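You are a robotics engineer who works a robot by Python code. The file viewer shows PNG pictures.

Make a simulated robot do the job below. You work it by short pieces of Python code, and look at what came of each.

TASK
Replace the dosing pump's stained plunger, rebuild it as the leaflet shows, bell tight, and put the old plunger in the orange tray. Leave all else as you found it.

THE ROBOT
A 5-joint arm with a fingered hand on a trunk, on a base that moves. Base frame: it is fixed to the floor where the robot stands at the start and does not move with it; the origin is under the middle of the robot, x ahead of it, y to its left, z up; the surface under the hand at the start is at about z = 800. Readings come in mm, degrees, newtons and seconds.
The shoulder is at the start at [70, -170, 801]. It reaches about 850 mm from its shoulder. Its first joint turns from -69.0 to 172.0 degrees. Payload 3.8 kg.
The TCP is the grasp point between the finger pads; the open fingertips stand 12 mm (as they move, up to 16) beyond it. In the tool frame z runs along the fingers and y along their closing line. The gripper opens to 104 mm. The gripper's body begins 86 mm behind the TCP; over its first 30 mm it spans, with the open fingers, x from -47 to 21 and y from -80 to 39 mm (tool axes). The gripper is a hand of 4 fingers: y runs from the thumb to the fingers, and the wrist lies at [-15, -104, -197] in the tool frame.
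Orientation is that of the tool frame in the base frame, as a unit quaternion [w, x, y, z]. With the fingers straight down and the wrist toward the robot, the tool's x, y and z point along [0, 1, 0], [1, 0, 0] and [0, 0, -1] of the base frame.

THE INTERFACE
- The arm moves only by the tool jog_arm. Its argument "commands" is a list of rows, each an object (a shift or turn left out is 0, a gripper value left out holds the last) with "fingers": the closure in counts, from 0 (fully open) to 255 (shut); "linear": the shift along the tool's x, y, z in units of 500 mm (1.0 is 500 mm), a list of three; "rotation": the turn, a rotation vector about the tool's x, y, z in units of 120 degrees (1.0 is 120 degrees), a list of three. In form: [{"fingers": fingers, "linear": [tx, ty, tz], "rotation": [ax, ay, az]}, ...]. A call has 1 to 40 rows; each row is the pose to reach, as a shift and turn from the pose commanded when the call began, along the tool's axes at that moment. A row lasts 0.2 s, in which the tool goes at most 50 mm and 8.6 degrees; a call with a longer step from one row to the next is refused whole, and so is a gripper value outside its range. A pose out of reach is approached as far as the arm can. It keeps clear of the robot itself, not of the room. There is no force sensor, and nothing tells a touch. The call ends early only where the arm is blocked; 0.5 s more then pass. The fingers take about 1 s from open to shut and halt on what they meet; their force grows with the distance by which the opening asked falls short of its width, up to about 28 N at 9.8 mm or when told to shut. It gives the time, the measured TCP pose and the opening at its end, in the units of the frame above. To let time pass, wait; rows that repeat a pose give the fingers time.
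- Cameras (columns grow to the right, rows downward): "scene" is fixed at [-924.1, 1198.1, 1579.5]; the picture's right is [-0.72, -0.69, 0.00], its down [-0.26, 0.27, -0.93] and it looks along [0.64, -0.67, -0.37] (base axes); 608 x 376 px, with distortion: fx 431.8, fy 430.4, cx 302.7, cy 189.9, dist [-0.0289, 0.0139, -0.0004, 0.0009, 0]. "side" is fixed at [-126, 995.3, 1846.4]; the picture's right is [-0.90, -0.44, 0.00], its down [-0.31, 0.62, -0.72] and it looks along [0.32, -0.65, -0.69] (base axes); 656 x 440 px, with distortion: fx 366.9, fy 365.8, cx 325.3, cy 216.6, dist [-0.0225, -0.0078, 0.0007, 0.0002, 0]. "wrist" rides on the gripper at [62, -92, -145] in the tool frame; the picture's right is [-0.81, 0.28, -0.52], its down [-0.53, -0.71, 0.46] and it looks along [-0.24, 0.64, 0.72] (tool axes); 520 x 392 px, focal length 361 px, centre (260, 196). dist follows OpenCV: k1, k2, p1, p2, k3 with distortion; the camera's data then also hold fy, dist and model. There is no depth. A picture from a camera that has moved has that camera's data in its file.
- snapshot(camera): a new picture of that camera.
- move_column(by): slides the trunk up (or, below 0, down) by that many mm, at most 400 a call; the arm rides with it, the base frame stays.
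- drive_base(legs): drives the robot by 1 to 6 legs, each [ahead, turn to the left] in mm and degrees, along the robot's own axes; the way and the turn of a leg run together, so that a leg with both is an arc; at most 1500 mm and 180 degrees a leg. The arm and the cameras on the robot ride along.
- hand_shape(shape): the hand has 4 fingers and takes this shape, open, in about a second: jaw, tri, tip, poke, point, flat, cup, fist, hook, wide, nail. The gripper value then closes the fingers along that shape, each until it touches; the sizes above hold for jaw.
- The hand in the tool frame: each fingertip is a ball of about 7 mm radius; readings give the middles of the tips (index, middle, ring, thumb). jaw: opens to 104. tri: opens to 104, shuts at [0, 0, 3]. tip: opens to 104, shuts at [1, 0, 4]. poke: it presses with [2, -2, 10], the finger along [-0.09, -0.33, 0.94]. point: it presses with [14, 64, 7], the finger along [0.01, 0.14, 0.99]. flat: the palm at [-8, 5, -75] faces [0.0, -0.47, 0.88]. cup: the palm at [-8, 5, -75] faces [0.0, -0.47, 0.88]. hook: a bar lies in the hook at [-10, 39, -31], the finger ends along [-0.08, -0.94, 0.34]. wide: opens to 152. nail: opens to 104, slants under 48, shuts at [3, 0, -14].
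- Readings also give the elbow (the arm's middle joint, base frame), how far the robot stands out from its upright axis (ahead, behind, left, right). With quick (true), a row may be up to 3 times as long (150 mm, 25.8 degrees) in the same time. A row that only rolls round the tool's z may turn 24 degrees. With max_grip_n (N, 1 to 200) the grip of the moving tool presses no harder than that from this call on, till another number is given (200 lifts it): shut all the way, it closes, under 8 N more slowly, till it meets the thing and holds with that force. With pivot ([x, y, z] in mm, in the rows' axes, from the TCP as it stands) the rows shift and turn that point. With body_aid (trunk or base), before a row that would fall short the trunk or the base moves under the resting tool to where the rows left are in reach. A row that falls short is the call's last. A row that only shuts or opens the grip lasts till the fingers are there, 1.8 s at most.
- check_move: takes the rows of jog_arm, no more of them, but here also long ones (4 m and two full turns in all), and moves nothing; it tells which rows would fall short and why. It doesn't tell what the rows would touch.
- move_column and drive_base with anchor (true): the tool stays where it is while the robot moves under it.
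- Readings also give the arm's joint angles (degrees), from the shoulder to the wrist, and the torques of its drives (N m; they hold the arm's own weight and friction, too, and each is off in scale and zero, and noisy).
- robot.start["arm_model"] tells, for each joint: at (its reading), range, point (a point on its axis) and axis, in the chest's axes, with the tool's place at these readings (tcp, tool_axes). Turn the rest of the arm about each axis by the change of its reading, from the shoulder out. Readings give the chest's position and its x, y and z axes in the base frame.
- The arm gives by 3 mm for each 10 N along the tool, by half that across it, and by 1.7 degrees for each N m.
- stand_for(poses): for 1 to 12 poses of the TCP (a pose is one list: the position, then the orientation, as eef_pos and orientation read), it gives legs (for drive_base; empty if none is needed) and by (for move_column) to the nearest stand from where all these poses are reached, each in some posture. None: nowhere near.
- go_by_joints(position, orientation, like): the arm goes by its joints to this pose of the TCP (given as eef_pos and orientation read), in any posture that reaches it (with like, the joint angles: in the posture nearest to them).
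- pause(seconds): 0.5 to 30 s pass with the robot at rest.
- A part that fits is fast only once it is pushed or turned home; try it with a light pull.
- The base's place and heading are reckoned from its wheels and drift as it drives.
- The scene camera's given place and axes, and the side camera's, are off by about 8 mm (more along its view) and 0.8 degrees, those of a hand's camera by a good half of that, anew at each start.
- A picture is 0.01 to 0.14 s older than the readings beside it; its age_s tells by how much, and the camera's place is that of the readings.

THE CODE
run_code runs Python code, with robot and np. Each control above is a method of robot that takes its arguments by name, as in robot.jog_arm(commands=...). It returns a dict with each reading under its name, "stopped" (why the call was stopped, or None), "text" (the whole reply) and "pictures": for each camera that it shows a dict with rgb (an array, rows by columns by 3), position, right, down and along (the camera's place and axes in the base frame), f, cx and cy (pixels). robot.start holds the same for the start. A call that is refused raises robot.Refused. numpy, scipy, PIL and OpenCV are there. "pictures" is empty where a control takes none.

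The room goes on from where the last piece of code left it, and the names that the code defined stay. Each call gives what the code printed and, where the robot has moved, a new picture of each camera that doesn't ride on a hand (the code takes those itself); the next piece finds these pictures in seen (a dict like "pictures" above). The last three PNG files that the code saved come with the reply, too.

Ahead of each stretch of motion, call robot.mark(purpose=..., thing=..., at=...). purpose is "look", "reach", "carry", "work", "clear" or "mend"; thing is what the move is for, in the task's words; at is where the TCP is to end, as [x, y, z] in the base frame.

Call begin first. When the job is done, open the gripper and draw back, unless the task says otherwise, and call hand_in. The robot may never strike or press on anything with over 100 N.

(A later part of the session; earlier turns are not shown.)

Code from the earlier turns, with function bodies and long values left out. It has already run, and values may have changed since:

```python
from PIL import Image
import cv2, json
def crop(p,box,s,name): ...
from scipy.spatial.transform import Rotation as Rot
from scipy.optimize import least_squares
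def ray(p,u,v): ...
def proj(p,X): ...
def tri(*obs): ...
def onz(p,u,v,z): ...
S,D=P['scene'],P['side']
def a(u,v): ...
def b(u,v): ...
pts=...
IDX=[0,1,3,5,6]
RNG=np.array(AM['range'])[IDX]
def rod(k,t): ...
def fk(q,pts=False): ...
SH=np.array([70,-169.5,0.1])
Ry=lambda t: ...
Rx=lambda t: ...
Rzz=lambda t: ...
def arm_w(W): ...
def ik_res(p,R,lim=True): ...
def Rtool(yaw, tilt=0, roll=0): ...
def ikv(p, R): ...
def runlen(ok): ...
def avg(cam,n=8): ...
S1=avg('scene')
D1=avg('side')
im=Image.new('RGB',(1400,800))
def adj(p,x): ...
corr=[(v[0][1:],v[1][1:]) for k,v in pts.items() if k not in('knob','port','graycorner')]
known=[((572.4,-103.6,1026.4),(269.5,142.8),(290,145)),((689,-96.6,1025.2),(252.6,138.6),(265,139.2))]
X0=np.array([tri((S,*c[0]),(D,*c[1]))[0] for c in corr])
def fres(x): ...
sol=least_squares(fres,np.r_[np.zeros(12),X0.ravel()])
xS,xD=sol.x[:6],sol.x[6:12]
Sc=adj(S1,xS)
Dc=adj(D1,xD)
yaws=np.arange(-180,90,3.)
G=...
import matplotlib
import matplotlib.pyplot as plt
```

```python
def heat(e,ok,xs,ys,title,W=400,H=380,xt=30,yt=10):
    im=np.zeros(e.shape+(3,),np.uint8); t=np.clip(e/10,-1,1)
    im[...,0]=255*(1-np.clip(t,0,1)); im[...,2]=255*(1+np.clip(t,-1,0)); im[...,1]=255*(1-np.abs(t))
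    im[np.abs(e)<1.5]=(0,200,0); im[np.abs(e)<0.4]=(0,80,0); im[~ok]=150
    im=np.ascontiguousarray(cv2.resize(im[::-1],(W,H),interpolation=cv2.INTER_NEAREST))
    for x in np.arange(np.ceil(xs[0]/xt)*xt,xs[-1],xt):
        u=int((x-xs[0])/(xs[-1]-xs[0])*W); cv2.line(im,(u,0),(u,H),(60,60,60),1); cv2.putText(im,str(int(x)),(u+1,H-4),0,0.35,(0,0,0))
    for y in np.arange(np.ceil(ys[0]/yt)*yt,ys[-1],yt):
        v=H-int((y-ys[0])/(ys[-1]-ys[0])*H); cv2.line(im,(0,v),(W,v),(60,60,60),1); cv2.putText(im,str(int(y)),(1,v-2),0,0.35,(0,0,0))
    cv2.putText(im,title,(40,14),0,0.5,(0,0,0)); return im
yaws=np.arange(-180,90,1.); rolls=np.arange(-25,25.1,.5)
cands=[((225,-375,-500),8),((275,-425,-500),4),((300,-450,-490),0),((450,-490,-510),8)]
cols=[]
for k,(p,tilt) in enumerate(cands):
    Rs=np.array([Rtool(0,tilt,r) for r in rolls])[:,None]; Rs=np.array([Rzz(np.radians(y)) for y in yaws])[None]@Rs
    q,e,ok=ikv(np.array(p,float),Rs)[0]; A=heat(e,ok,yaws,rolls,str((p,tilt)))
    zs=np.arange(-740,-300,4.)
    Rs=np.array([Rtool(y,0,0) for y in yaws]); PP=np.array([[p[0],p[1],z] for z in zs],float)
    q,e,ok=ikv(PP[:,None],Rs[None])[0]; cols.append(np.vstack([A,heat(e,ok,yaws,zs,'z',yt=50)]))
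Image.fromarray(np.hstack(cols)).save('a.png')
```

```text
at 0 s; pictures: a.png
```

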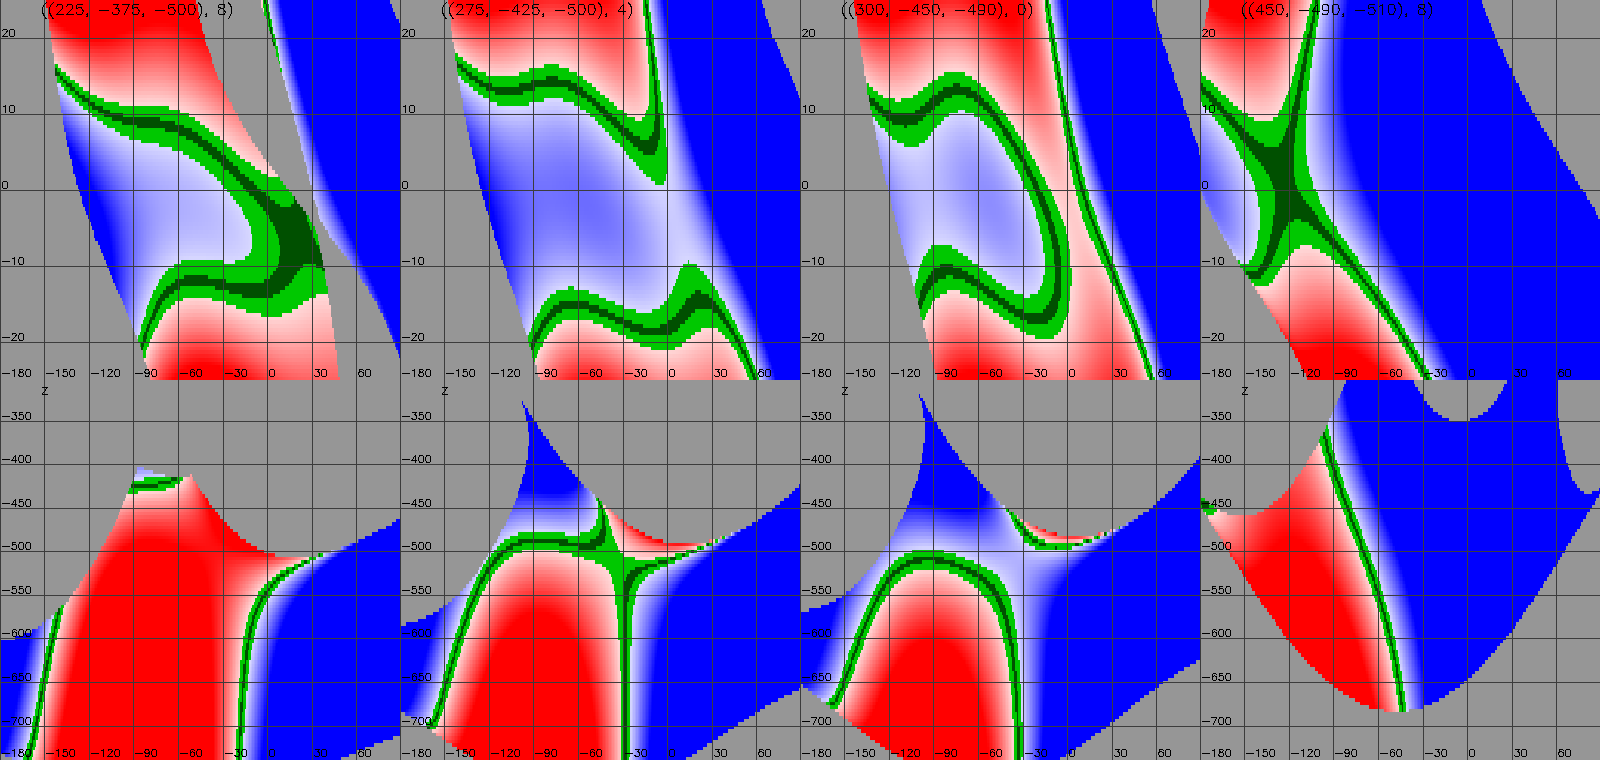

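```python
import time
t0=time.time()
yaws=np.arange(-210,150,5.); RZ=np.array([Rzz(np.radians(y)) for y in yaws])
G=np.stack(np.meshgrid(np.arange(-300,750,40.),np.arange(-860,0,40.),np.arange(-520,200,30.),indexing='ij'),-1).reshape(-1,3)
dd=np.hypot(G[:,0],G[:,1]); G=G[(dd>380)&(np.linalg.norm(G-SH+[0,0,200],axis=1)<720)]
print(len(G))
rl=np.arange(-30,31,5); tilt=8
E=np.zeros((2,len(rl),len(G),len(yaws)),np.float32)
for i,ro in enumerate(rl):
    o=ikv(G[:,None,:],(RZ@Rtool(0,tilt,ro))[None])
    for br in (0,1): E[br,i]=np.where(o[br][2],o[br][1],np.nan)
print(time.time()-t0)
out=[]
for br in (0,1):
  for i in range(1,len(rl)-1):
    sub=E[br,i-1:i+2]; ok=(np.nan_to_num(sub,nan=99).min(0)<1)&(np.nan_to_num(sub,nan=-99).max(0)>-1)
    m,en=runlen(ok)
    for j in np.argsort(-m)[:5]: out.append((int(m[j]*5),br,int(rl[i]),tuple(G[j].astype(int).tolist()),int(yaws[en[j]])))
for br in (0,1):
    for o in sorted([o for o in out if o[1]==br],reverse=True)[:25]: print(o)
```

```text
8870
17.393953800201416
(155, 0, -20, (260, -380, -490), 70)
(140, 0, -25, (260, -420, -520), 50)
(140, 0, -25, (260, -460, -520), 55)
(135, 0, 15, (260, -380, -490), -5)
(135, 0, 10, (260, -380, -490), -5)
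(135, 0, 10, (220, -380, -520), -15)
(135, 0, -25, (300, -420, -490), 50)
(130, 0, 20, (260, -420, -520), -30)
(130, 0, -15, (220, -380, -520), 40)
(120, 0, 25, (300, -420, -490), -30)
(120, 0, 20, (300, -420, -490), -30)
(120, 0, 20, (260, -460, -520), -30)
(120, 0, -15, (220, -420, -520), 55)
(120, 0, -20, (260, -420, -520), 30)
(115, 0, 25, (300, -460, -520), -50)
(115, 0, 15, (260, -420, -520), -35)
(110, 0, 25, (300, -460, -490), -50)
(110, 0, 5, (220, -380, -520), -15)
(110, 0, -25, (380, -500, -520), -20)
(110, 0, -25, (300, -460, -520), 10)
(105, 0, 25, (340, -420, -460), -30)
(105, 0, 25, (300, -500, -520), -55)
(100, 0, 20, (300, -420, -520), -60)
(100, 0, 20, (300, -460, -520), -65)
(100, 0, 0, (220, -340, -460), -15)
(110, 1, -10, (380, -340, -400), 115)
(100, 1, 0, (380, -340, -400), 105)
(100, 1, 0, (340, -220, -340), 115)
(100, 1, -5, (380, -340, -400), 105)
(95, 1, -5, (340, -220, -340), 130)
(95, 1, -15, (380, -340, -400), 125)
(90, 1, 15, (-300, -540, -370), -25)
(85, 1, 25, (-260, -540, -400), -40)
(85, 1, 20, (-260, -540, -400), -35)
(85, 1, -20, (420, -260, -310), 115)
(80, 1, 20, (-260, -540, -430), -45)
(80, 1, 0, (420, -300, -340), 120)
(80, 1, -15, (420, -260, -310), 110)
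(75, 1, 10, (380, -300, -370), 105)
(75, 1, 10, (-300, -540, -370), -25)
(75, 1, 5, (300, -260, -400), 85)
(75, 1, 0, (460, -340, -310), 120)
(75, 1, -5, (420, -300, -340), 125)
(75, 1, -20, (380, -340, -400), 125)
(70, 1, 15, (460, -380, -280), 100)
(70, 1, 10, (340, -220, -340), 65)
(70, 1, 10, (-300, -540, -400), -30)
(70, 1, 5, (420, -380, -370), 100)
(70, 1, 5, (340, -220, -340), 75)
(70, 1, 0, (500, -380, -250), 120)
at 0 s; pictures: none, as the robot has not moved
```

```python
yaws=np.arange(-220,-20,1.); rolls=np.arange(-25,25.1,.5); RZ=np.array([Rzz(np.radians(y)) for y in yaws])
def rmap(p,tilt):
    Rs=RZ[None]@np.array([Rtool(0,tilt,r) for r in rolls])[:,None]
    return ikv(np.array(p,float),Rs)[0]
rows=[]
for ps in ([(400,-450,-520),(430,-470,-520),(460,-490,-520),(480,-510,-500)],[(380,-520,-520),(420,-540,-500),(500,-440,-500),(480,-530,-440)],[(350,-450,-520),(400,-400,-520),(430,-470,-470),(500,-560,-380)]):
    cols=[]
    for p in ps:
        q,e,ok=rmap(p,9); cols.append(heat(e,ok&(q[...,2]>10),yaws,rolls,str(p),H=300))
    rows.append(np.hstack(cols))
Image.fromarray(np.vstack(rows)).save('a.png')
```

```text
at 0 s; pictures: a.png
```

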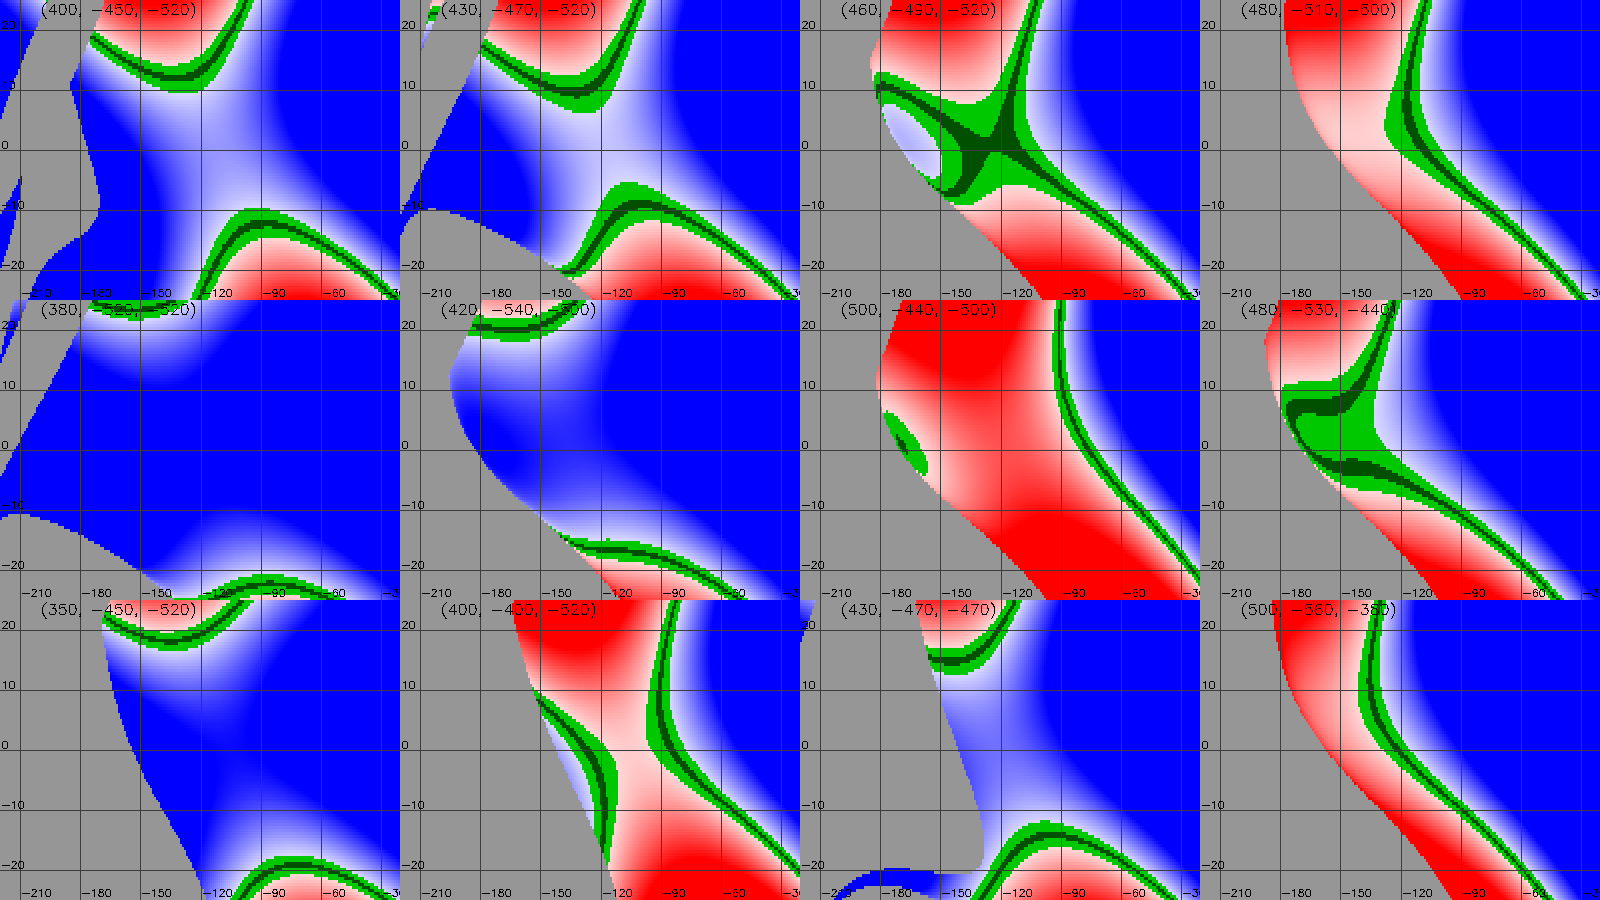

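```python
HD=111.0; ZC=1447
def to_rob(p,hd=HD,zc=ZC): return Rzz(np.radians(-hd))@(np.array(p,float)-[0,0,zc])
yw=np.arange(-220,60,.5); RZ5=np.array([Rzz(np.radians(y)) for y in yw])
def feas(p,tilt=0,roll=0):
    out=[]
    for br,(q,e,ok) in enumerate(ikv(np.array(p,float),RZ5@Rtool(0,tilt,roll))):
        for i in np.where((e[:-1]*e[1:]<0)&ok[:-1]&ok[1:])[0]: out.append((br,float(yw[i]),q[i].round().astype(int).tolist(),round(float(abs(e[i+1]-e[i])*2),2)))
    return out
for n,p in dict(knob=(305,622,957),knobup=(305,622,1000),up=(305,622,1060),up2=(305,622,1100),new=(475,473,880),newup=(475,473,980),newup2=(475,473,1040),tray=(393,247,880),tray2=(393,247,800),traytop=(393,247,1000),park1=(240,470,830),park1u=(240,470,1000),park2=(345,445,810),park2u=(345,445,1000),park3=(230,800,830)).items():
    print(n,to_rob(p).round(),feas(to_rob(p)))
```

```text
knob [ 471. -508. -490.] [(0, -72.5, [10, 35, 79, -76, 70], 0.44)]
knobup [ 471. -508. -447.] [(0, -80.5, [12, 36, 84, -88, 75], 0.43)]
up [ 471. -508. -387.] [(0, -90.0, [17, 38, 88, -102, 79], 0.44), (1, -18.0, [-60, 117, 92, -14, 132], 0.42)]
up2 [ 471. -508. -347.] [(0, -94.5, [21, 39, 91, -110, 80], 0.46), (1, 13.0, [-51, 110, 83, 15, 100], 0.52)]
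new [ 271. -613. -567.] []
newup [ 271. -613. -467.] [(0, 8.5, [-54, 81, 66, 29, 74], 1.6)]
newup2 [ 271. -613. -407.] []
tray [  90. -455. -567.] [(0, -108.5, [-50, 41, 109, -79, 136], 0.54)]
tray2 [  90. -455. -647.] [(0, -125.0, [-35, 30, 87, -77, 137], 0.53), (0, -5.0, [-50, 39, 71, 15, 43], 0.53)]
traytop [  90. -455. -447.] []
park1 [ 353. -392. -617.] [(0, -161.0, [18, 19, 50, -102, 150], 0.51), (0, -32.0, [-19, 28, 87, -39, 48], 0.53)]
park1u [ 353. -392. -447.] [(0, -64.0, [-17, 38, 121, -92, 80], 0.39)]
park2 [ 292. -482. -637.] [(0, -142.0, [6, 27, 55, -89, 132], 0.34), (0, -42.0, [-24, 36, 77, -30, 64], 0.34)]
park2u [ 292. -482. -447.] []
park3 [ 664. -501. -617.] []
at 0 s; pictures: none, as the robot has not moved
```

```python
yaws=np.arange(-200,60,1.); RZ=np.array([Rzz(np.radians(y)) for y in yaws]); zs=np.arange(-720,300,4.)
def zmap(xy,tilt=0,roll=0,name=''):
    PP=np.array([[xy[0],xy[1],z] for z in zs],float)
    o=ikv(PP[:,None],(RZ@Rtool(0,tilt,roll))[None])
    return np.vstack([heat(o[br][1],o[br][2],yaws,zs,name+str(np.round(xy[:2])),yt=100,W=320,H=420) for br in (0,1)])
Image.fromarray(np.hstack([zmap(to_rob(p),name=n) for n,p in dict(pump=(305,622,0),new=(475,473,0),tray=(393,247,0),p1=(240,470,0),p3=(230,800,0)).items()])).save('a.png')
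```

```text
at 0 s; pictures: a.png
```

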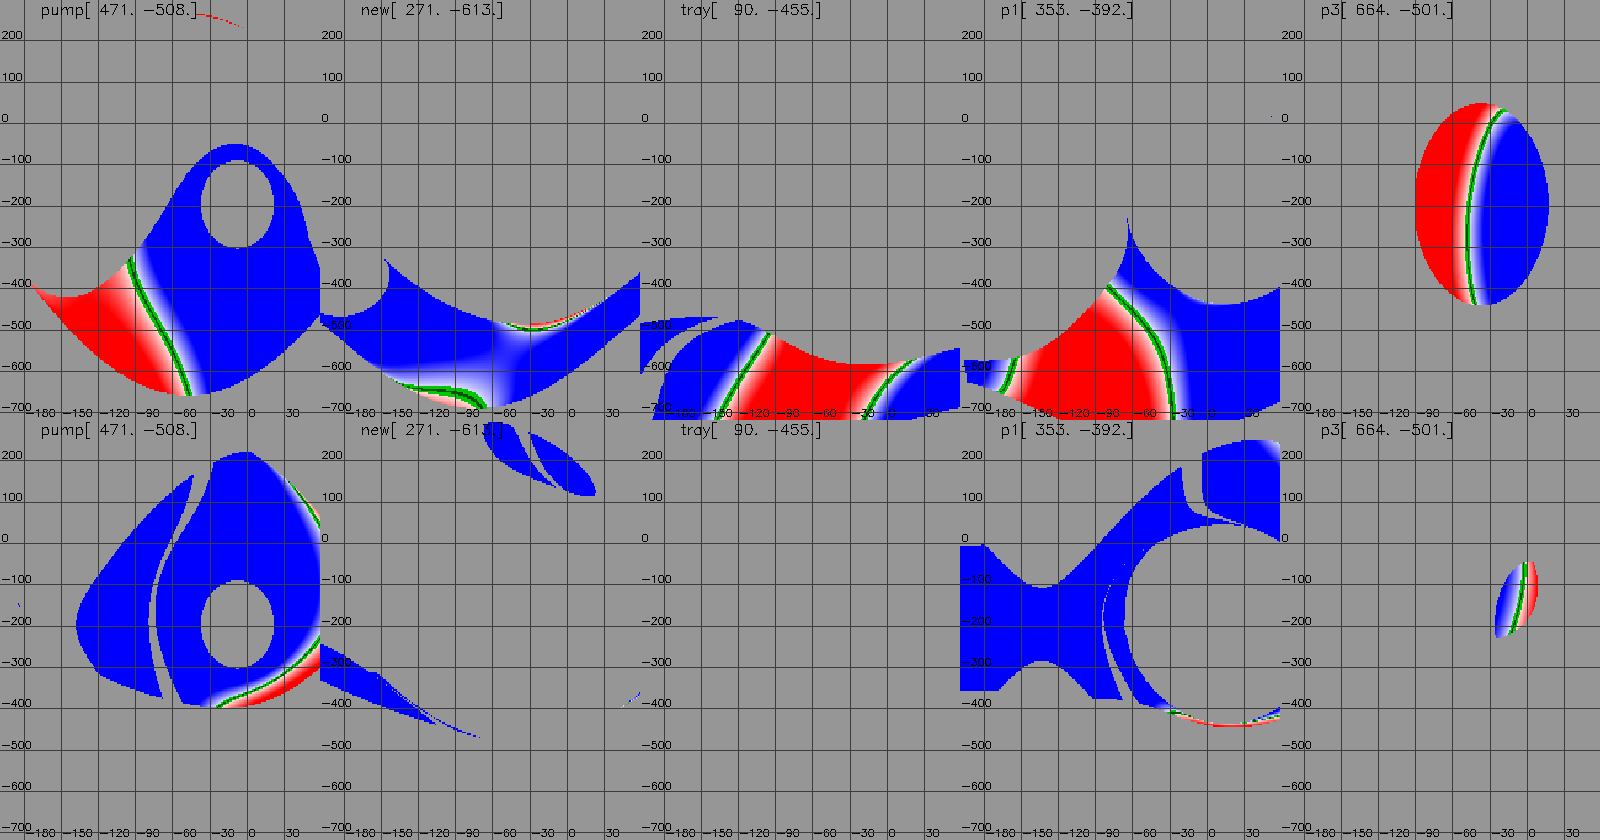

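```python
st={}
def q2R(o): return Rot.from_quat([o[1],o[2],o[3],o[0]]).as_matrix()
def R2q(R): x,y,z,w=Rot.from_matrix(R).as_quat(); return [w,x,y,z]
def upd(r,reset=False,show=True):
    st['r']=r; st['p']=np.array(r['eef_pos'],float); st['R']=q2R(r['orientation'])
    st['cp']=np.array(r['chest position'],float); C=np.array(r['chest axes'],float).T; u_,_,v_=np.linalg.svd(C); st['C']=u_@v_
    st['q']=np.array(r['joint angles'])[IDX]
    if reset: st['pc']=st['p'].copy(); st['Rc']=st['R'].copy()
    if show: print('t',r['time'],'p',r['eef_pos'],'ytr',ytr(st['R']).round(1),'w',r['grip_width'],'q',st['q'],'chest',r['chest position'],'base',r['robot x, y, heading'],'tq',np.array(r['joint torques'])[IDX],'STOP' if r['stopped'] else '',r['stopped'] or '')
    return r
def ytr(R):
    # yaw (world), tilt, roll of a tool orientation
    y=R[:,1]; yaw=np.degrees(np.arctan2(y[1],y[0])); tilt=-np.degrees(np.arcsin(y[2]))
    M=Rtool(yaw,tilt).T@R; return np.array([yaw,tilt,np.degrees(np.arctan2(M[0,2],M[0,0]))])
upd(robot.start,True)
robot.mark(purpose='reach',thing="dosing pump's bell",at=[305,622,957])
upd(robot.move_column(by=400),True); upd(robot.move_column(by=246),True)
upd(robot.drive_base(legs=[[0,111]]),True)
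print(st['r']['text'])
```

```text
t 0.0 p [631.4, -103.1, 1027.8] ytr [0.  0.2 0.1] w 103.9 q [ 126.7   -4.8   13.6 -103.3    4.8] chest [0.7, 0.7, 800.7] base [-1.8, -0.2, 0.1] tq [14.74  0.46  4.18  0.73 -0.05]  
t 5.1 p [631.6, -103.1, 1428.3] ytr [0.  0.1 0.1] w 103.9 q [ 127.3   -4.8   12.5 -102.7    4.8] chest [0.3, -1.0, 1199.2] base [-1.8, -0.2, 0.1] tq [ 1.505e+01  7.400e-01  4.130e+00  8.000e-01 -1.000e-02]  
t 8.5 p [631.4, -102.5, 1673.8] ytr [0.  0.1 0.1] w 103.9 q [ 127.3   -4.8   12.5 -102.7    4.8] chest [0.1, -1.0, 1445.7] base [-1.8, -0.2, 0.1] tq [14.91  0.04  4.26  0.68 -0.03]  
t 13.7 p [-111.3, 629.5, 1674.8] ytr [109.2  -0.    0. ] w 103.9 q [ 126.8   -4.8   13.5 -103.3    4.8] chest [1.0, 0.0, 1446.2] base [1.8, 3.2, 109.0] tq [13.99  0.69  4.46  0.53 -0.05]  
time: 13.7
eef_pos: [-111.3, 629.5, 1674.8]
orientation: [0.0, -0.167, 0.986, 0.0]
grip_width: 103.9
shape: jaw
fingertips: [[6.5, 57.6, 2.6], [-11.0, 58.6, 4.2], [-27.9, 58.9, -0.1], [-0.5, -59.0, 1.4]]
joint angles: [126.8, -4.8, 0.0, 13.5, 0.0, -103.3, 4.8]
joint torques: [13.99, 0.69, -0.46, 4.46, -0.05, 0.53, -0.05]
elbow: [28.2, 349.4, 1669.5]
trunk travel left (down, up): [-899.0, 41.0]
robot x, y, heading: [1.8, 3.2, 109.0]
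stands out: [707.0, 272.0, 309.0, 309.0]
chest position: [1.0, 0.0, 1446.2]
chest axes: [[-0.3306, 0.9438, -0.0001], [-0.9438, -0.3306, 0.0003], [0.0003, 0.0002, 1.0]]
at 14 s; pictures: scene, side
```

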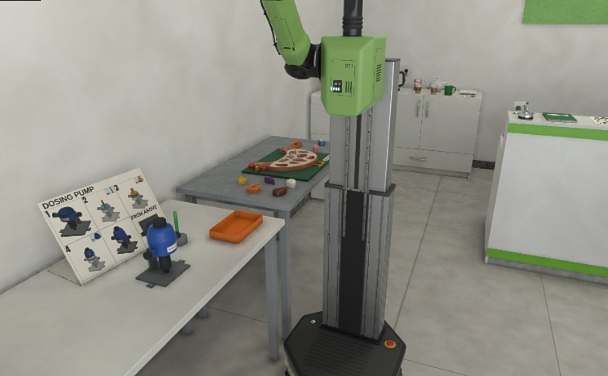

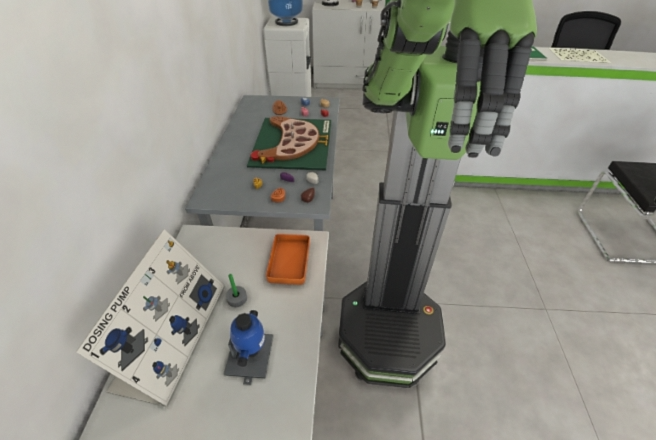

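```python
D2=adj(avg('side',4),xD)
tips=st['p']+np.array(st['r']['fingertips'])@st['R'].T
print(tips.round(1),proj(D2,tips).round(1))
def overlay(p,box,s,name,X=None,lines=None,col=(255,0,0)):
    im=np.array(Image.fromarray(p['rgb']).crop(box).resize((int((box[2]-box[0])*s),int((box[3]-box[1])*s)),Image.BICUBIC))
    f=lambda X:(proj(p,X)+0.5-box[:2])*s
    if X is not None:
        for u,v in f(X): cv2.circle(im,(int(round(u)),int(round(v))),3,col,-1)
    for L in lines or []:
        cv2.polylines(im,[np.round(f(L)*16).astype(np.int32)],False,col,1,cv2.LINE_AA,4)
    if name: Image.fromarray(im).save(name)
    return im
overlay(D2,(400,0,560,180),6,'a.png',tips)
for hd in (109.3,111):
    p=to_rob((305,622,957),hd); print(p)
```

```text
[[-136.4  681.7 1672.2]
 [-120.2  688.5 1670.6]
 [-104.4  694.3 1674.9]
 [ -91.4  574.  1673.4]] [[493.7 144.2]
 [473.2 145. ]
 [455.1 139.7]
 [464.8  86.6]]
[ 486.23730211 -493.4392425  -490.        ]
[ 471.38480067 -507.6468947  -490.        ]
at 14 s; pictures: a.png
```

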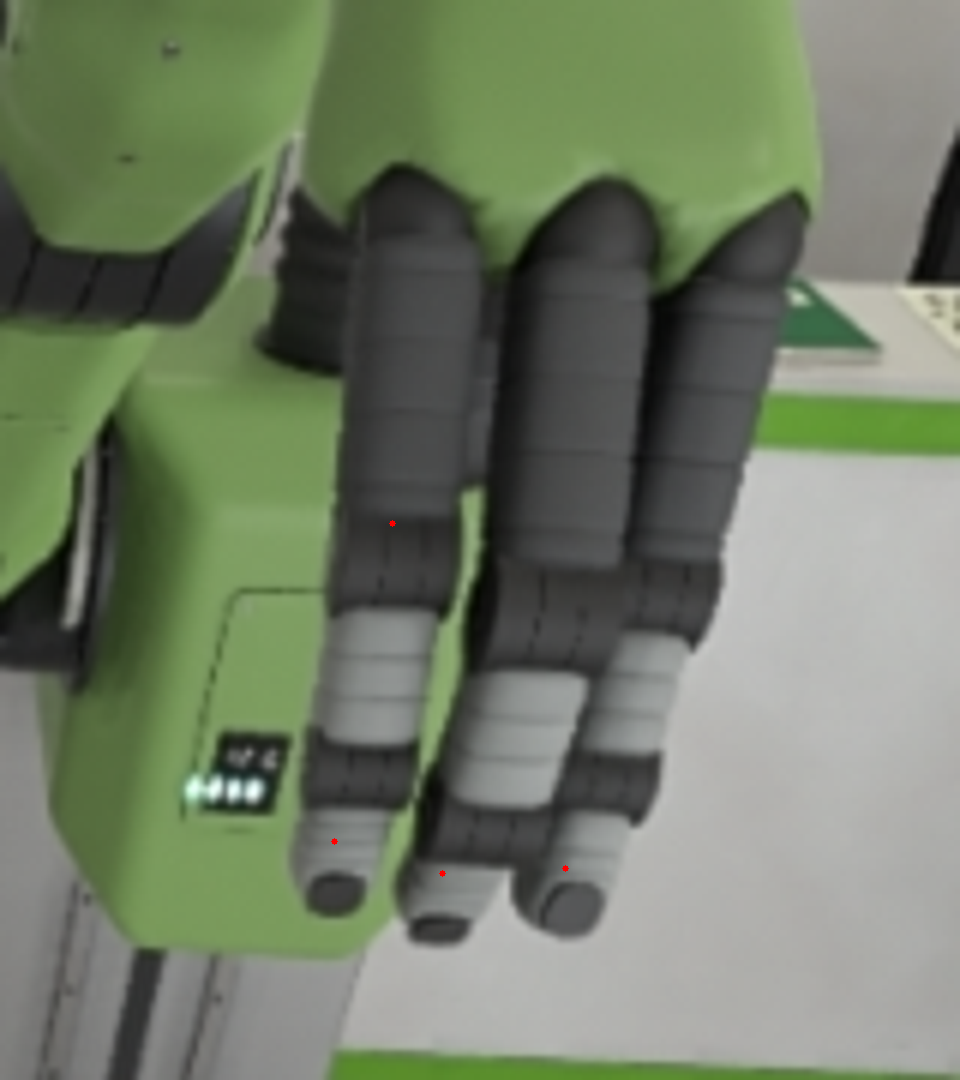

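```python
st['cp']=np.array([0.6,-0.3,1446.0])
def w2c(p,R): return st['C'].T@(np.array(p,float)-st['cp']),st['C'].T@R
def c2w(p,R): return st['C']@p+st['cp'],st['C']@R
def fkw(q): return c2w(*fk(q))
def hd(): return np.degrees(np.arctan2(st['C'][1,0],st['C'][0,0]))
def ikw(p,R,br=0):
    q,e,ok=ikv(*w2c(p,R))[br]; return q,float(e),bool(ok)
w0=robot.start['pictures']['wrist']; p_s=np.array(robot.start['eef_pos']); R_s=q2R(robot.start['orientation'])
CP=R_s.T@(w0['position']-p_s); CB=R_s.T@np.array([w0['right'],w0['down'],w0['along']]).T; print(CP,CB.T)
def wcam(p,R):
    B=R@CB; return dict(position=p+R@CP,right=B[:,0],down=B[:,1],along=B[:,2],f=360.9,cx=260.,cy=196.)
LEAF=np.array([(580,896,1026),(687,493,1026),(545,455,765),(438,859,765)],float)
KN=np.array([305.,622,965])
def solve_roll(p,yaw,tilt,r0=0):
    rs=np.arange(-30,30,.25); es=np.array([(lambda t:t[1] if t[2] else np.nan)(ikw(p,Rtool(yaw,tilt,r))) for r in rs])
    return [float(rs[i]) for i in np.where(es[:-1]*es[1:]<=0)[0]]
for z in (1060,1090):
  for yaw in (10,0,-10,-20):
    for tilt in (0,9):
      p=np.array([305,622,z],float)
      for r in solve_roll(p,yaw,tilt):
        R=Rtool(yaw,tilt,r); c=wcam(p,R); print(z,yaw,tilt,r,ikw(p,R)[0].round(),proj(c,LEAF).round().tolist(),proj(c,KN).round())
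```

```text
[  62.20361978  -93.11085933 -143.71836195] [[-0.80976556  0.27119667 -0.52040131]
 [-0.53274644 -0.71156067  0.45817039]
 [-0.24602158  0.64816473  0.7207089 ]]
1060 10 9 -8.25 [  31.   34.   72. -110.   76.] [[183.0, -206.0], [457.0, 107.0], [294.0, 241.0], [39.0, 72.0]] [[182. 278.]]
1060 0 9 -6.25 [  32.   34.   70. -112.   86.] [[91.0, -251.0], [434.0, 56.0], [290.0, 214.0], [-1.0, 86.0]] [[186. 281.]]
1060 -10 9 27.0 [  12.   37.   95. -100.  125.] [[17.0, -19.0], [410.0, -28.0], [376.0, 202.0], [92.0, 231.0]] [[254. 312.]]
1060 -20 9 14.75 [  23.   34.   83. -111.  120.] [[-105.0, -96.0], [355.0, -42.0], [312.0, 180.0], [9.0, 218.0]] [[228. 302.]]
1090 10 0 14.25 [  15.   39.   97. -103.   97.] [[144.0, -16.0], [455.0, 116.0], [352.0, 294.0], [92.0, 204.0]] [[211. 334.]]
at 14 s; pictures: none, as the robot has not moved
```

```python
mask=np.zeros((392,520),np.uint8); cv2.fillPoly(mask,[np.array([(272,180),(320,135),(372,100),(410,88),(520,112),(520,392),(220,392),(235,352),(283,322),(298,280),(330,225),(298,205)])],1)
gg=np.array([[(1-a_)*(1-b_),a_*(1-b_),a_*b_,(1-a_)*b_] for a_ in np.linspace(.04,.96,7) for b_ in np.linspace(.12,.96,6)])@LEAF
rng=np.random.default_rng(0); res=[]
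qa=st['q'].copy(); qb=np.array([35,33,62,-104,120.])
for _ in range(30000):
    s=rng.uniform(.5,1); q=qa+(qb-qa)*s+rng.normal(0,1,5)*[7,5,10,10,15]
    if np.any(q<RNG[:,0]+4) or np.any(q>RNG[:,1]-4): continue
    p,R=fkw(q)
    if p[2]<1060: continue
    c=wcam(p,R); X=(np.vstack([gg,KN])-c['position']); z=X@c['along']
    if z.min()<50: continue
    u=260+360.9*X@c['right']/z; v=196+360.9*X@c['down']/z
    ins=(u>2)&(u<517)&(v>2)&(v<389); vis=ins.copy(); vis[ins]=mask[v[ins].astype(int),u[ins].astype(int)]==0
    ar=cv2.contourArea(cv2.convexHull(np.c_[u,v][:-1].astype(np.float32)))
    res.append((int(vis[:-1].sum()),bool(vis[-1]),round(ar),q.round().tolist(),p.round().tolist(),ytr(R).round().tolist()))
for r in sorted(res,reverse=True)[:12]: print(r)
for r in sorted([r for r in res if r[0]>=39 and r[1]],key=lambda r:-r[2])[:8]: print(r)
```

```text
(41, False, 40805, [60.0, 41.0, 41.0, -107.0, 133.0], [398.0, 710.0, 1184.0], [-54.0, 23.0, 14.0])
(41, False, 35701, [62.0, 38.0, 43.0, -104.0, 126.0], [360.0, 740.0, 1201.0], [-42.0, 25.0, 16.0])
(40, False, 53303, [56.0, 37.0, 41.0, -103.0, 111.0], [351.0, 708.0, 1129.0], [-30.0, 18.0, 6.0])
(40, False, 47344, [41.0, 39.0, 62.0, -102.0, 162.0], [396.0, 710.0, 1143.0], [-59.0, 30.0, 35.0])
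(40, False, 42249, [52.0, 37.0, 54.0, -108.0, 127.0], [344.0, 720.0, 1167.0], [-39.0, 21.0, 17.0])
(40, False, 41086, [56.0, 36.0, 52.0, -111.0, 126.0], [334.0, 720.0, 1181.0], [-41.0, 22.0, 14.0])
(39, True, 53260, [52.0, 38.0, 49.0, -111.0, 109.0], [351.0, 687.0, 1142.0], [-29.0, 15.0, 4.0])
(39, True, 51322, [44.0, 36.0, 62.0, -111.0, 110.0], [330.0, 685.0, 1128.0], [-23.0, 13.0, 10.0])
(39, True, 45336, [56.0, 35.0, 49.0, -111.0, 117.0], [317.0, 715.0, 1165.0], [-34.0, 20.0, 9.0])
(39, True, 41150, [54.0, 34.0, 55.0, -111.0, 107.0], [303.0, 715.0, 1169.0], [-21.0, 19.0, 9.0])
(39, True, 32544, [67.0, 34.0, 43.0, -109.0, 104.0], [290.0, 746.0, 1228.0], [-21.0, 26.0, 8.0])
(39, False, 56088, [43.0, 37.0, 59.0, -108.0, 138.0], [360.0, 691.0, 1121.0], [-46.0, 18.0, 20.0])
(39, True, 53260, [52.0, 38.0, 49.0, -111.0, 109.0], [351.0, 687.0, 1142.0], [-29.0, 15.0, 4.0])
(39, True, 51322, [44.0, 36.0, 62.0, -111.0, 110.0], [330.0, 685.0, 1128.0], [-23.0, 13.0, 10.0])
(39, True, 45336, [56.0, 35.0, 49.0, -111.0, 117.0], [317.0, 715.0, 1165.0], [-34.0, 20.0, 9.0])
(39, True, 41150, [54.0, 34.0, 55.0, -111.0, 107.0], [303.0, 715.0, 1169.0], [-21.0, 19.0, 9.0])
(39, True, 32544, [67.0, 34.0, 43.0, -109.0, 104.0], [290.0, 746.0, 1228.0], [-21.0, 26.0, 8.0])
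at 14 s; pictures: none, as the robot has not moved
```

```python
def mkrows(poses,fing=None):
    rows=[]
    for i,(p,R) in enumerate(poses):
        row={'linear':(st['Rc'].T@(np.array(p,float)-st['pc'])/500).tolist(),'rotation':(np.degrees(Rot.from_matrix(st['Rc'].T@R).as_rotvec())/120).tolist()}
        if fing is not None:
            f=fing[i] if hasattr(fing,'__len__') else fing
            if f is not None: row['fingers']=int(round(f))
        rows.append(row)
    return rows
def steps(poses):
    L=[(st['pc'],st['Rc'])]+list(poses)
    return np.array([(np.linalg.norm(np.array(b_[0])-a_[0]),np.degrees(Rot.from_matrix(a_[1].T@b_[1]).magnitude())) for a_,b_ in zip(L[:-1],L[1:])])
def resample(dense,vmax=42,wmax=7.5,ease=True,nmin=2):
    d=np.array([0]+[max(np.linalg.norm(b_[0]-a_[0])/vmax,np.degrees(Rot.from_matrix(a_[1].T@b_[1]).magnitude())/wmax) for a_,b_ in zip(dense[:-1],dense[1:])]).cumsum()+np.arange(len(dense))*1e-9
    T=d[-1]; n=max(int(np.ceil(T))+(2 if ease and T>1.5 else 0),nmin)
    w=np.ones(n)
    if ease and n>=4: w[0]=w[-1]=0.35; w[1]=w[-2]=0.75
    s=np.cumsum(w)/w.sum()*T; out=[]
    for x in s:
        i=min(np.searchsorted(d,x),len(d)-1); i=max(i,1); t=min(1,(x-d[i-1])/(d[i]-d[i-1]))
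        a_,b_=dense[i-1],dense[i]
        out.append((a_[0]+(b_[0]-a_[0])*t,a_[1]@Rot.from_rotvec(Rot.from_matrix(a_[1].T@b_[1]).as_rotvec()*t).as_matrix()))
    return out
def check(poses):
    r=robot.check_move(commands=mkrows(poses)); return r['text'].split('\n')[0]
def go(poses,fing=None,**kw):
    r=robot.jog_arm(commands=mkrows(poses,fing),**kw); upd(r)
    st['pc'],st['Rc']=np.array(poses[-1][0],float),poses[-1][1]
    ep=st['p']-st['pc']; er=np.degrees(Rot.from_matrix(st['R']@st['Rc'].T).as_rotvec()); print('  err',ep.round(1),er.round(1),'travel',r['trunk travel left (down, up)'])
    if r['stopped']: st['pc'],st['Rc']=st['p'].copy(),st['R'].copy()
    return r
shots={}
def shot(name,n=4,s=2.5):
    p=avg('wrist',n); p['tp']=st['p'].copy(); p['tR']=st['R'].copy(); p['tips']=st['r']['fingertips']; shots[name]=p
    crop(p,(0,0,520,392),s,name+'.png'); return p
qv=np.array([50,37,51,-109,112.])
qa=ikw(st['pc'],st['Rc'])[0]; print(qa)
poses=resample([fkw(qa+(qv-qa)*s) for s in np.linspace(0,1,200)],vmax=46,wmax=8)
print(len(poses),steps(poses).max(0),[p.round().tolist() for p,R in poses[::3]]); c=check(poses); print(c)
if c.startswith('every'):
    upd(robot.hand_shape(shape='tri')); print(st['r']['fingertips'])
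    go(poses); shot('v1')
```

```text
[ 127.98819332   -4.808678     10.96889449 -101.95423232    4.85954422]
21 [42.42799275  7.77955438] [[-107.0, 636.0, 1665.0], [-72.0, 692.0, 1589.0], [-21.0, 738.0, 1496.0], [44.0, 765.0, 1398.0], [122.0, 770.0, 1301.0], [213.0, 751.0, 1215.0], [312.0, 710.0, 1148.0]]
every row is in reach
t 14.6 p [-111.0, 629.4, 1674.6] ytr [109.2  -0.    0. ] w 102.1 q [ 126.8   -4.8   13.4 -103.3    4.8] chest [0.7, -0.2, 1446.2] base [1.8, 3.2, 109.0] tq [14.91  0.51  4.27  0.66 -0.07]  
[[8.5, 58.2, 2.6], [-8.9, 58.5, 3.4], [-25.1, -6.8, -51.4], [-0.1, -60.5, 1.3]]
t 19.8 p [348.3, 690.3, 1130.3] ytr [-29.5  15.    7. ] w 102.1 q [  49.8   36.9   51.1 -108.9  111.7] chest [1.0, 0.0, 1446.2] base [1.8, 3.2, 109.0] tq [13.1   5.65  4.75 -0.12 -0.03]  
  err [-1.  -0.1 -0.7] [ 0.  -0.1  0.4] travel [-899.0, 41.0]
at 20 s; pictures: scene, side, v1.png
```

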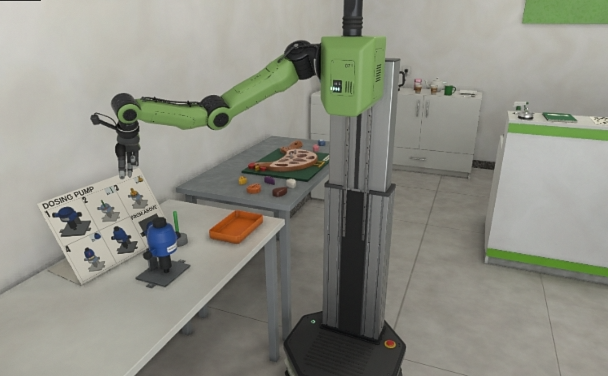

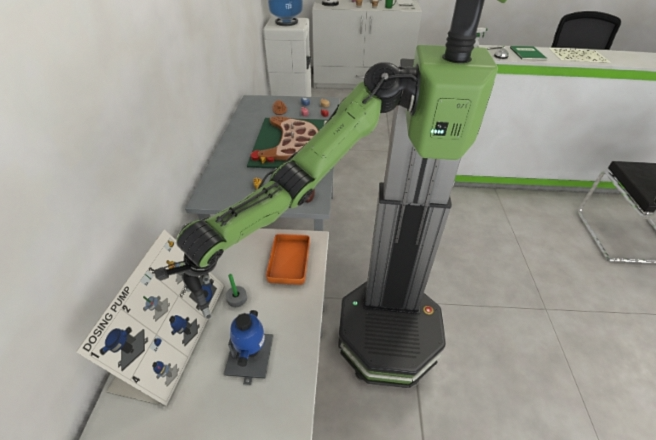

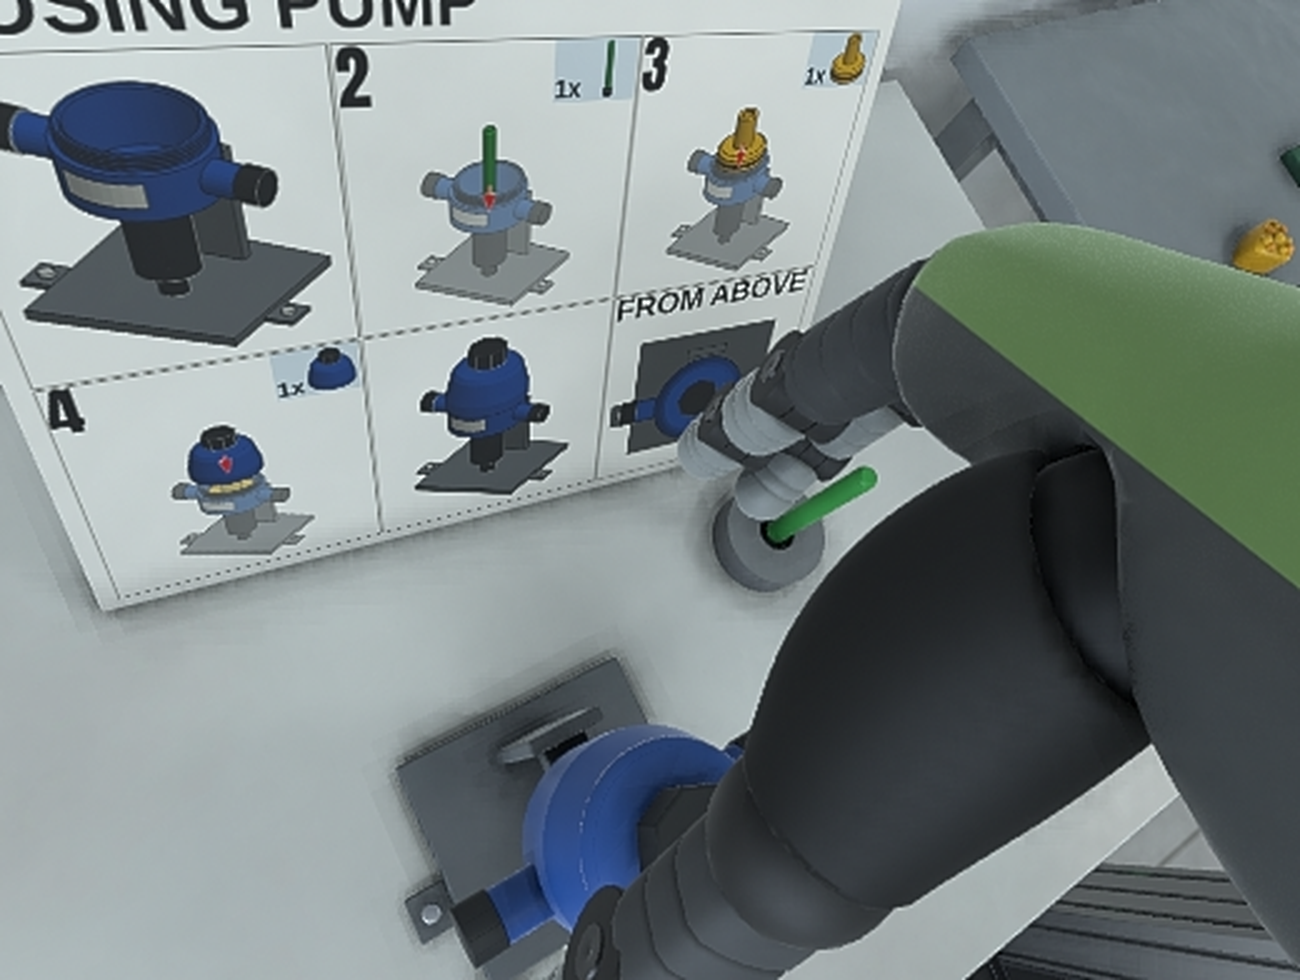

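```python
v1=shots['v1']=dict(shots['v1'],rgb=avg('wrist',12)['rgb'])
crop(v1,(150,5,360,130),7,'a.png'); crop(v1,(0,20,240,235),5,'b.png')
overlay(v1,(140,170,380,392),5,'c.png',np.array([KN,(347.3,713.3,764.9),(233.9,667.5,764),(275.6,697.7,761.5),(475.2,473,892.9),(438.1,858.7,765)]))
```

```text
at 20 s; pictures: a.png, b.png, c.png
```

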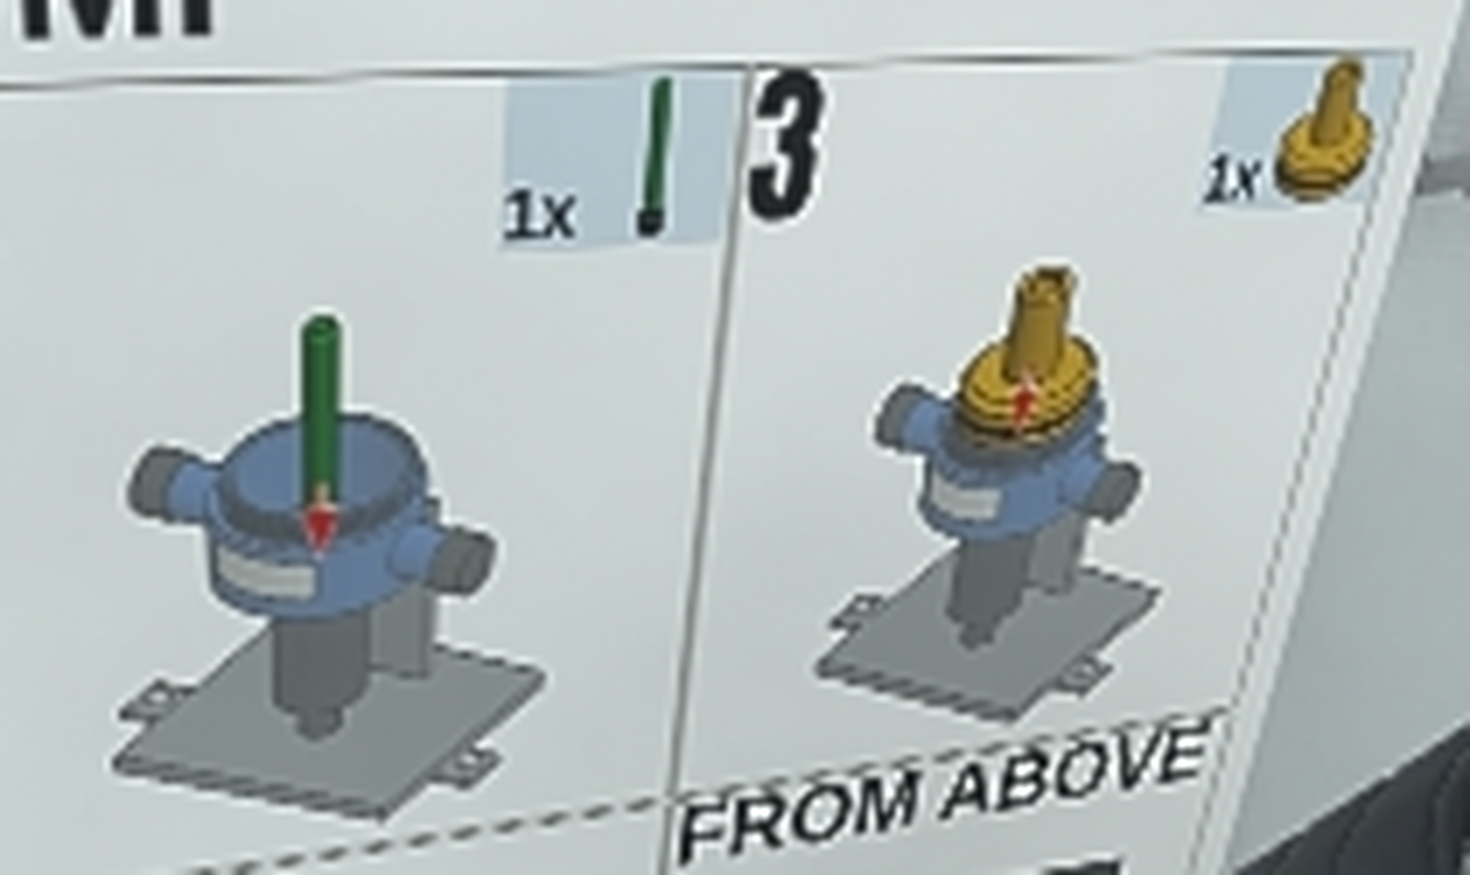

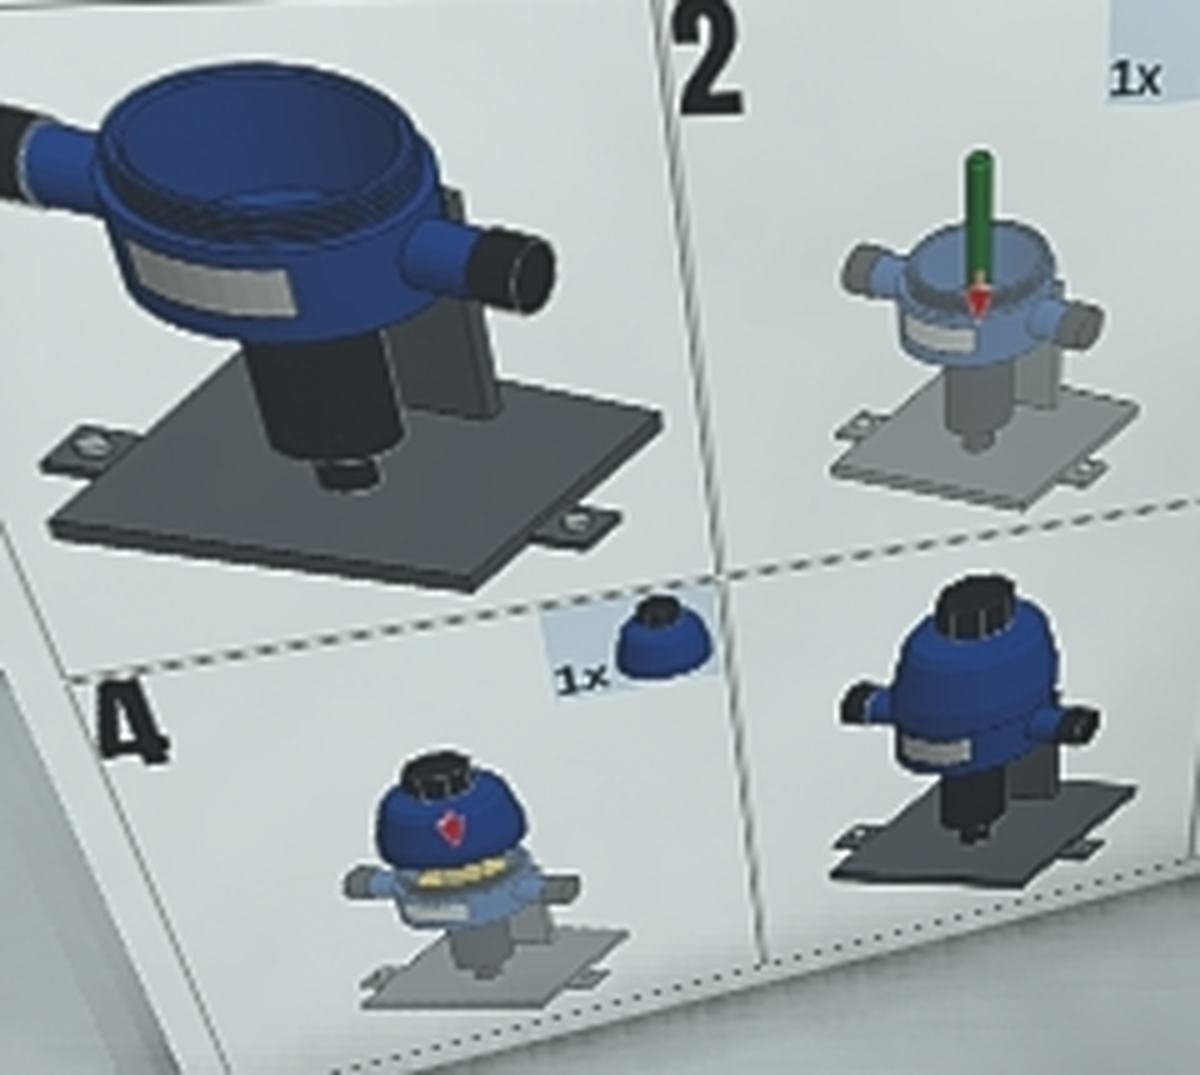

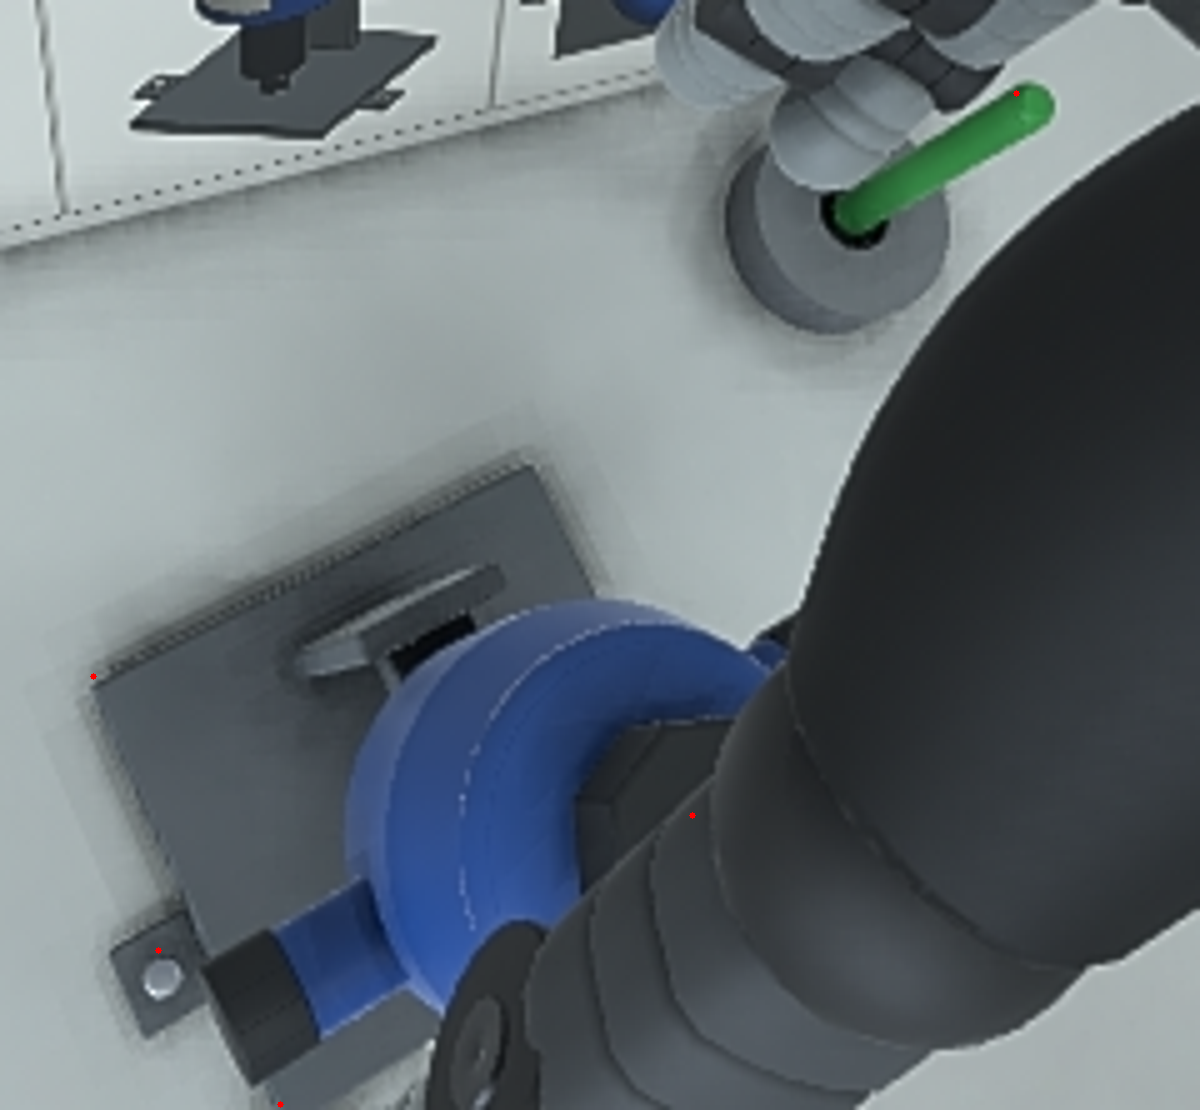

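```python
yaws=np.arange(-220,-20,1.); rolls=np.arange(-25,25.1,.5); RZ=np.array([Rzz(np.radians(y)) for y in yaws])
rows=[]
for h in (109.3,111,112.5):
    cols=[]
    for z,t in ((-525,9),(-490,9),(-490,4),(-450,9)):
        p=to_rob((303,621,0),h); p[2]=z
        q,e,ok=rmap(p,t); cols.append(heat(e,ok&(q[...,2]>10),yaws,rolls,str((h,z,t)),H=300))
    rows.append(np.hstack(cols))
Image.fromarray(np.vstack(rows)).save('a.png')
```

```text
at 20 s; pictures: a.png
```

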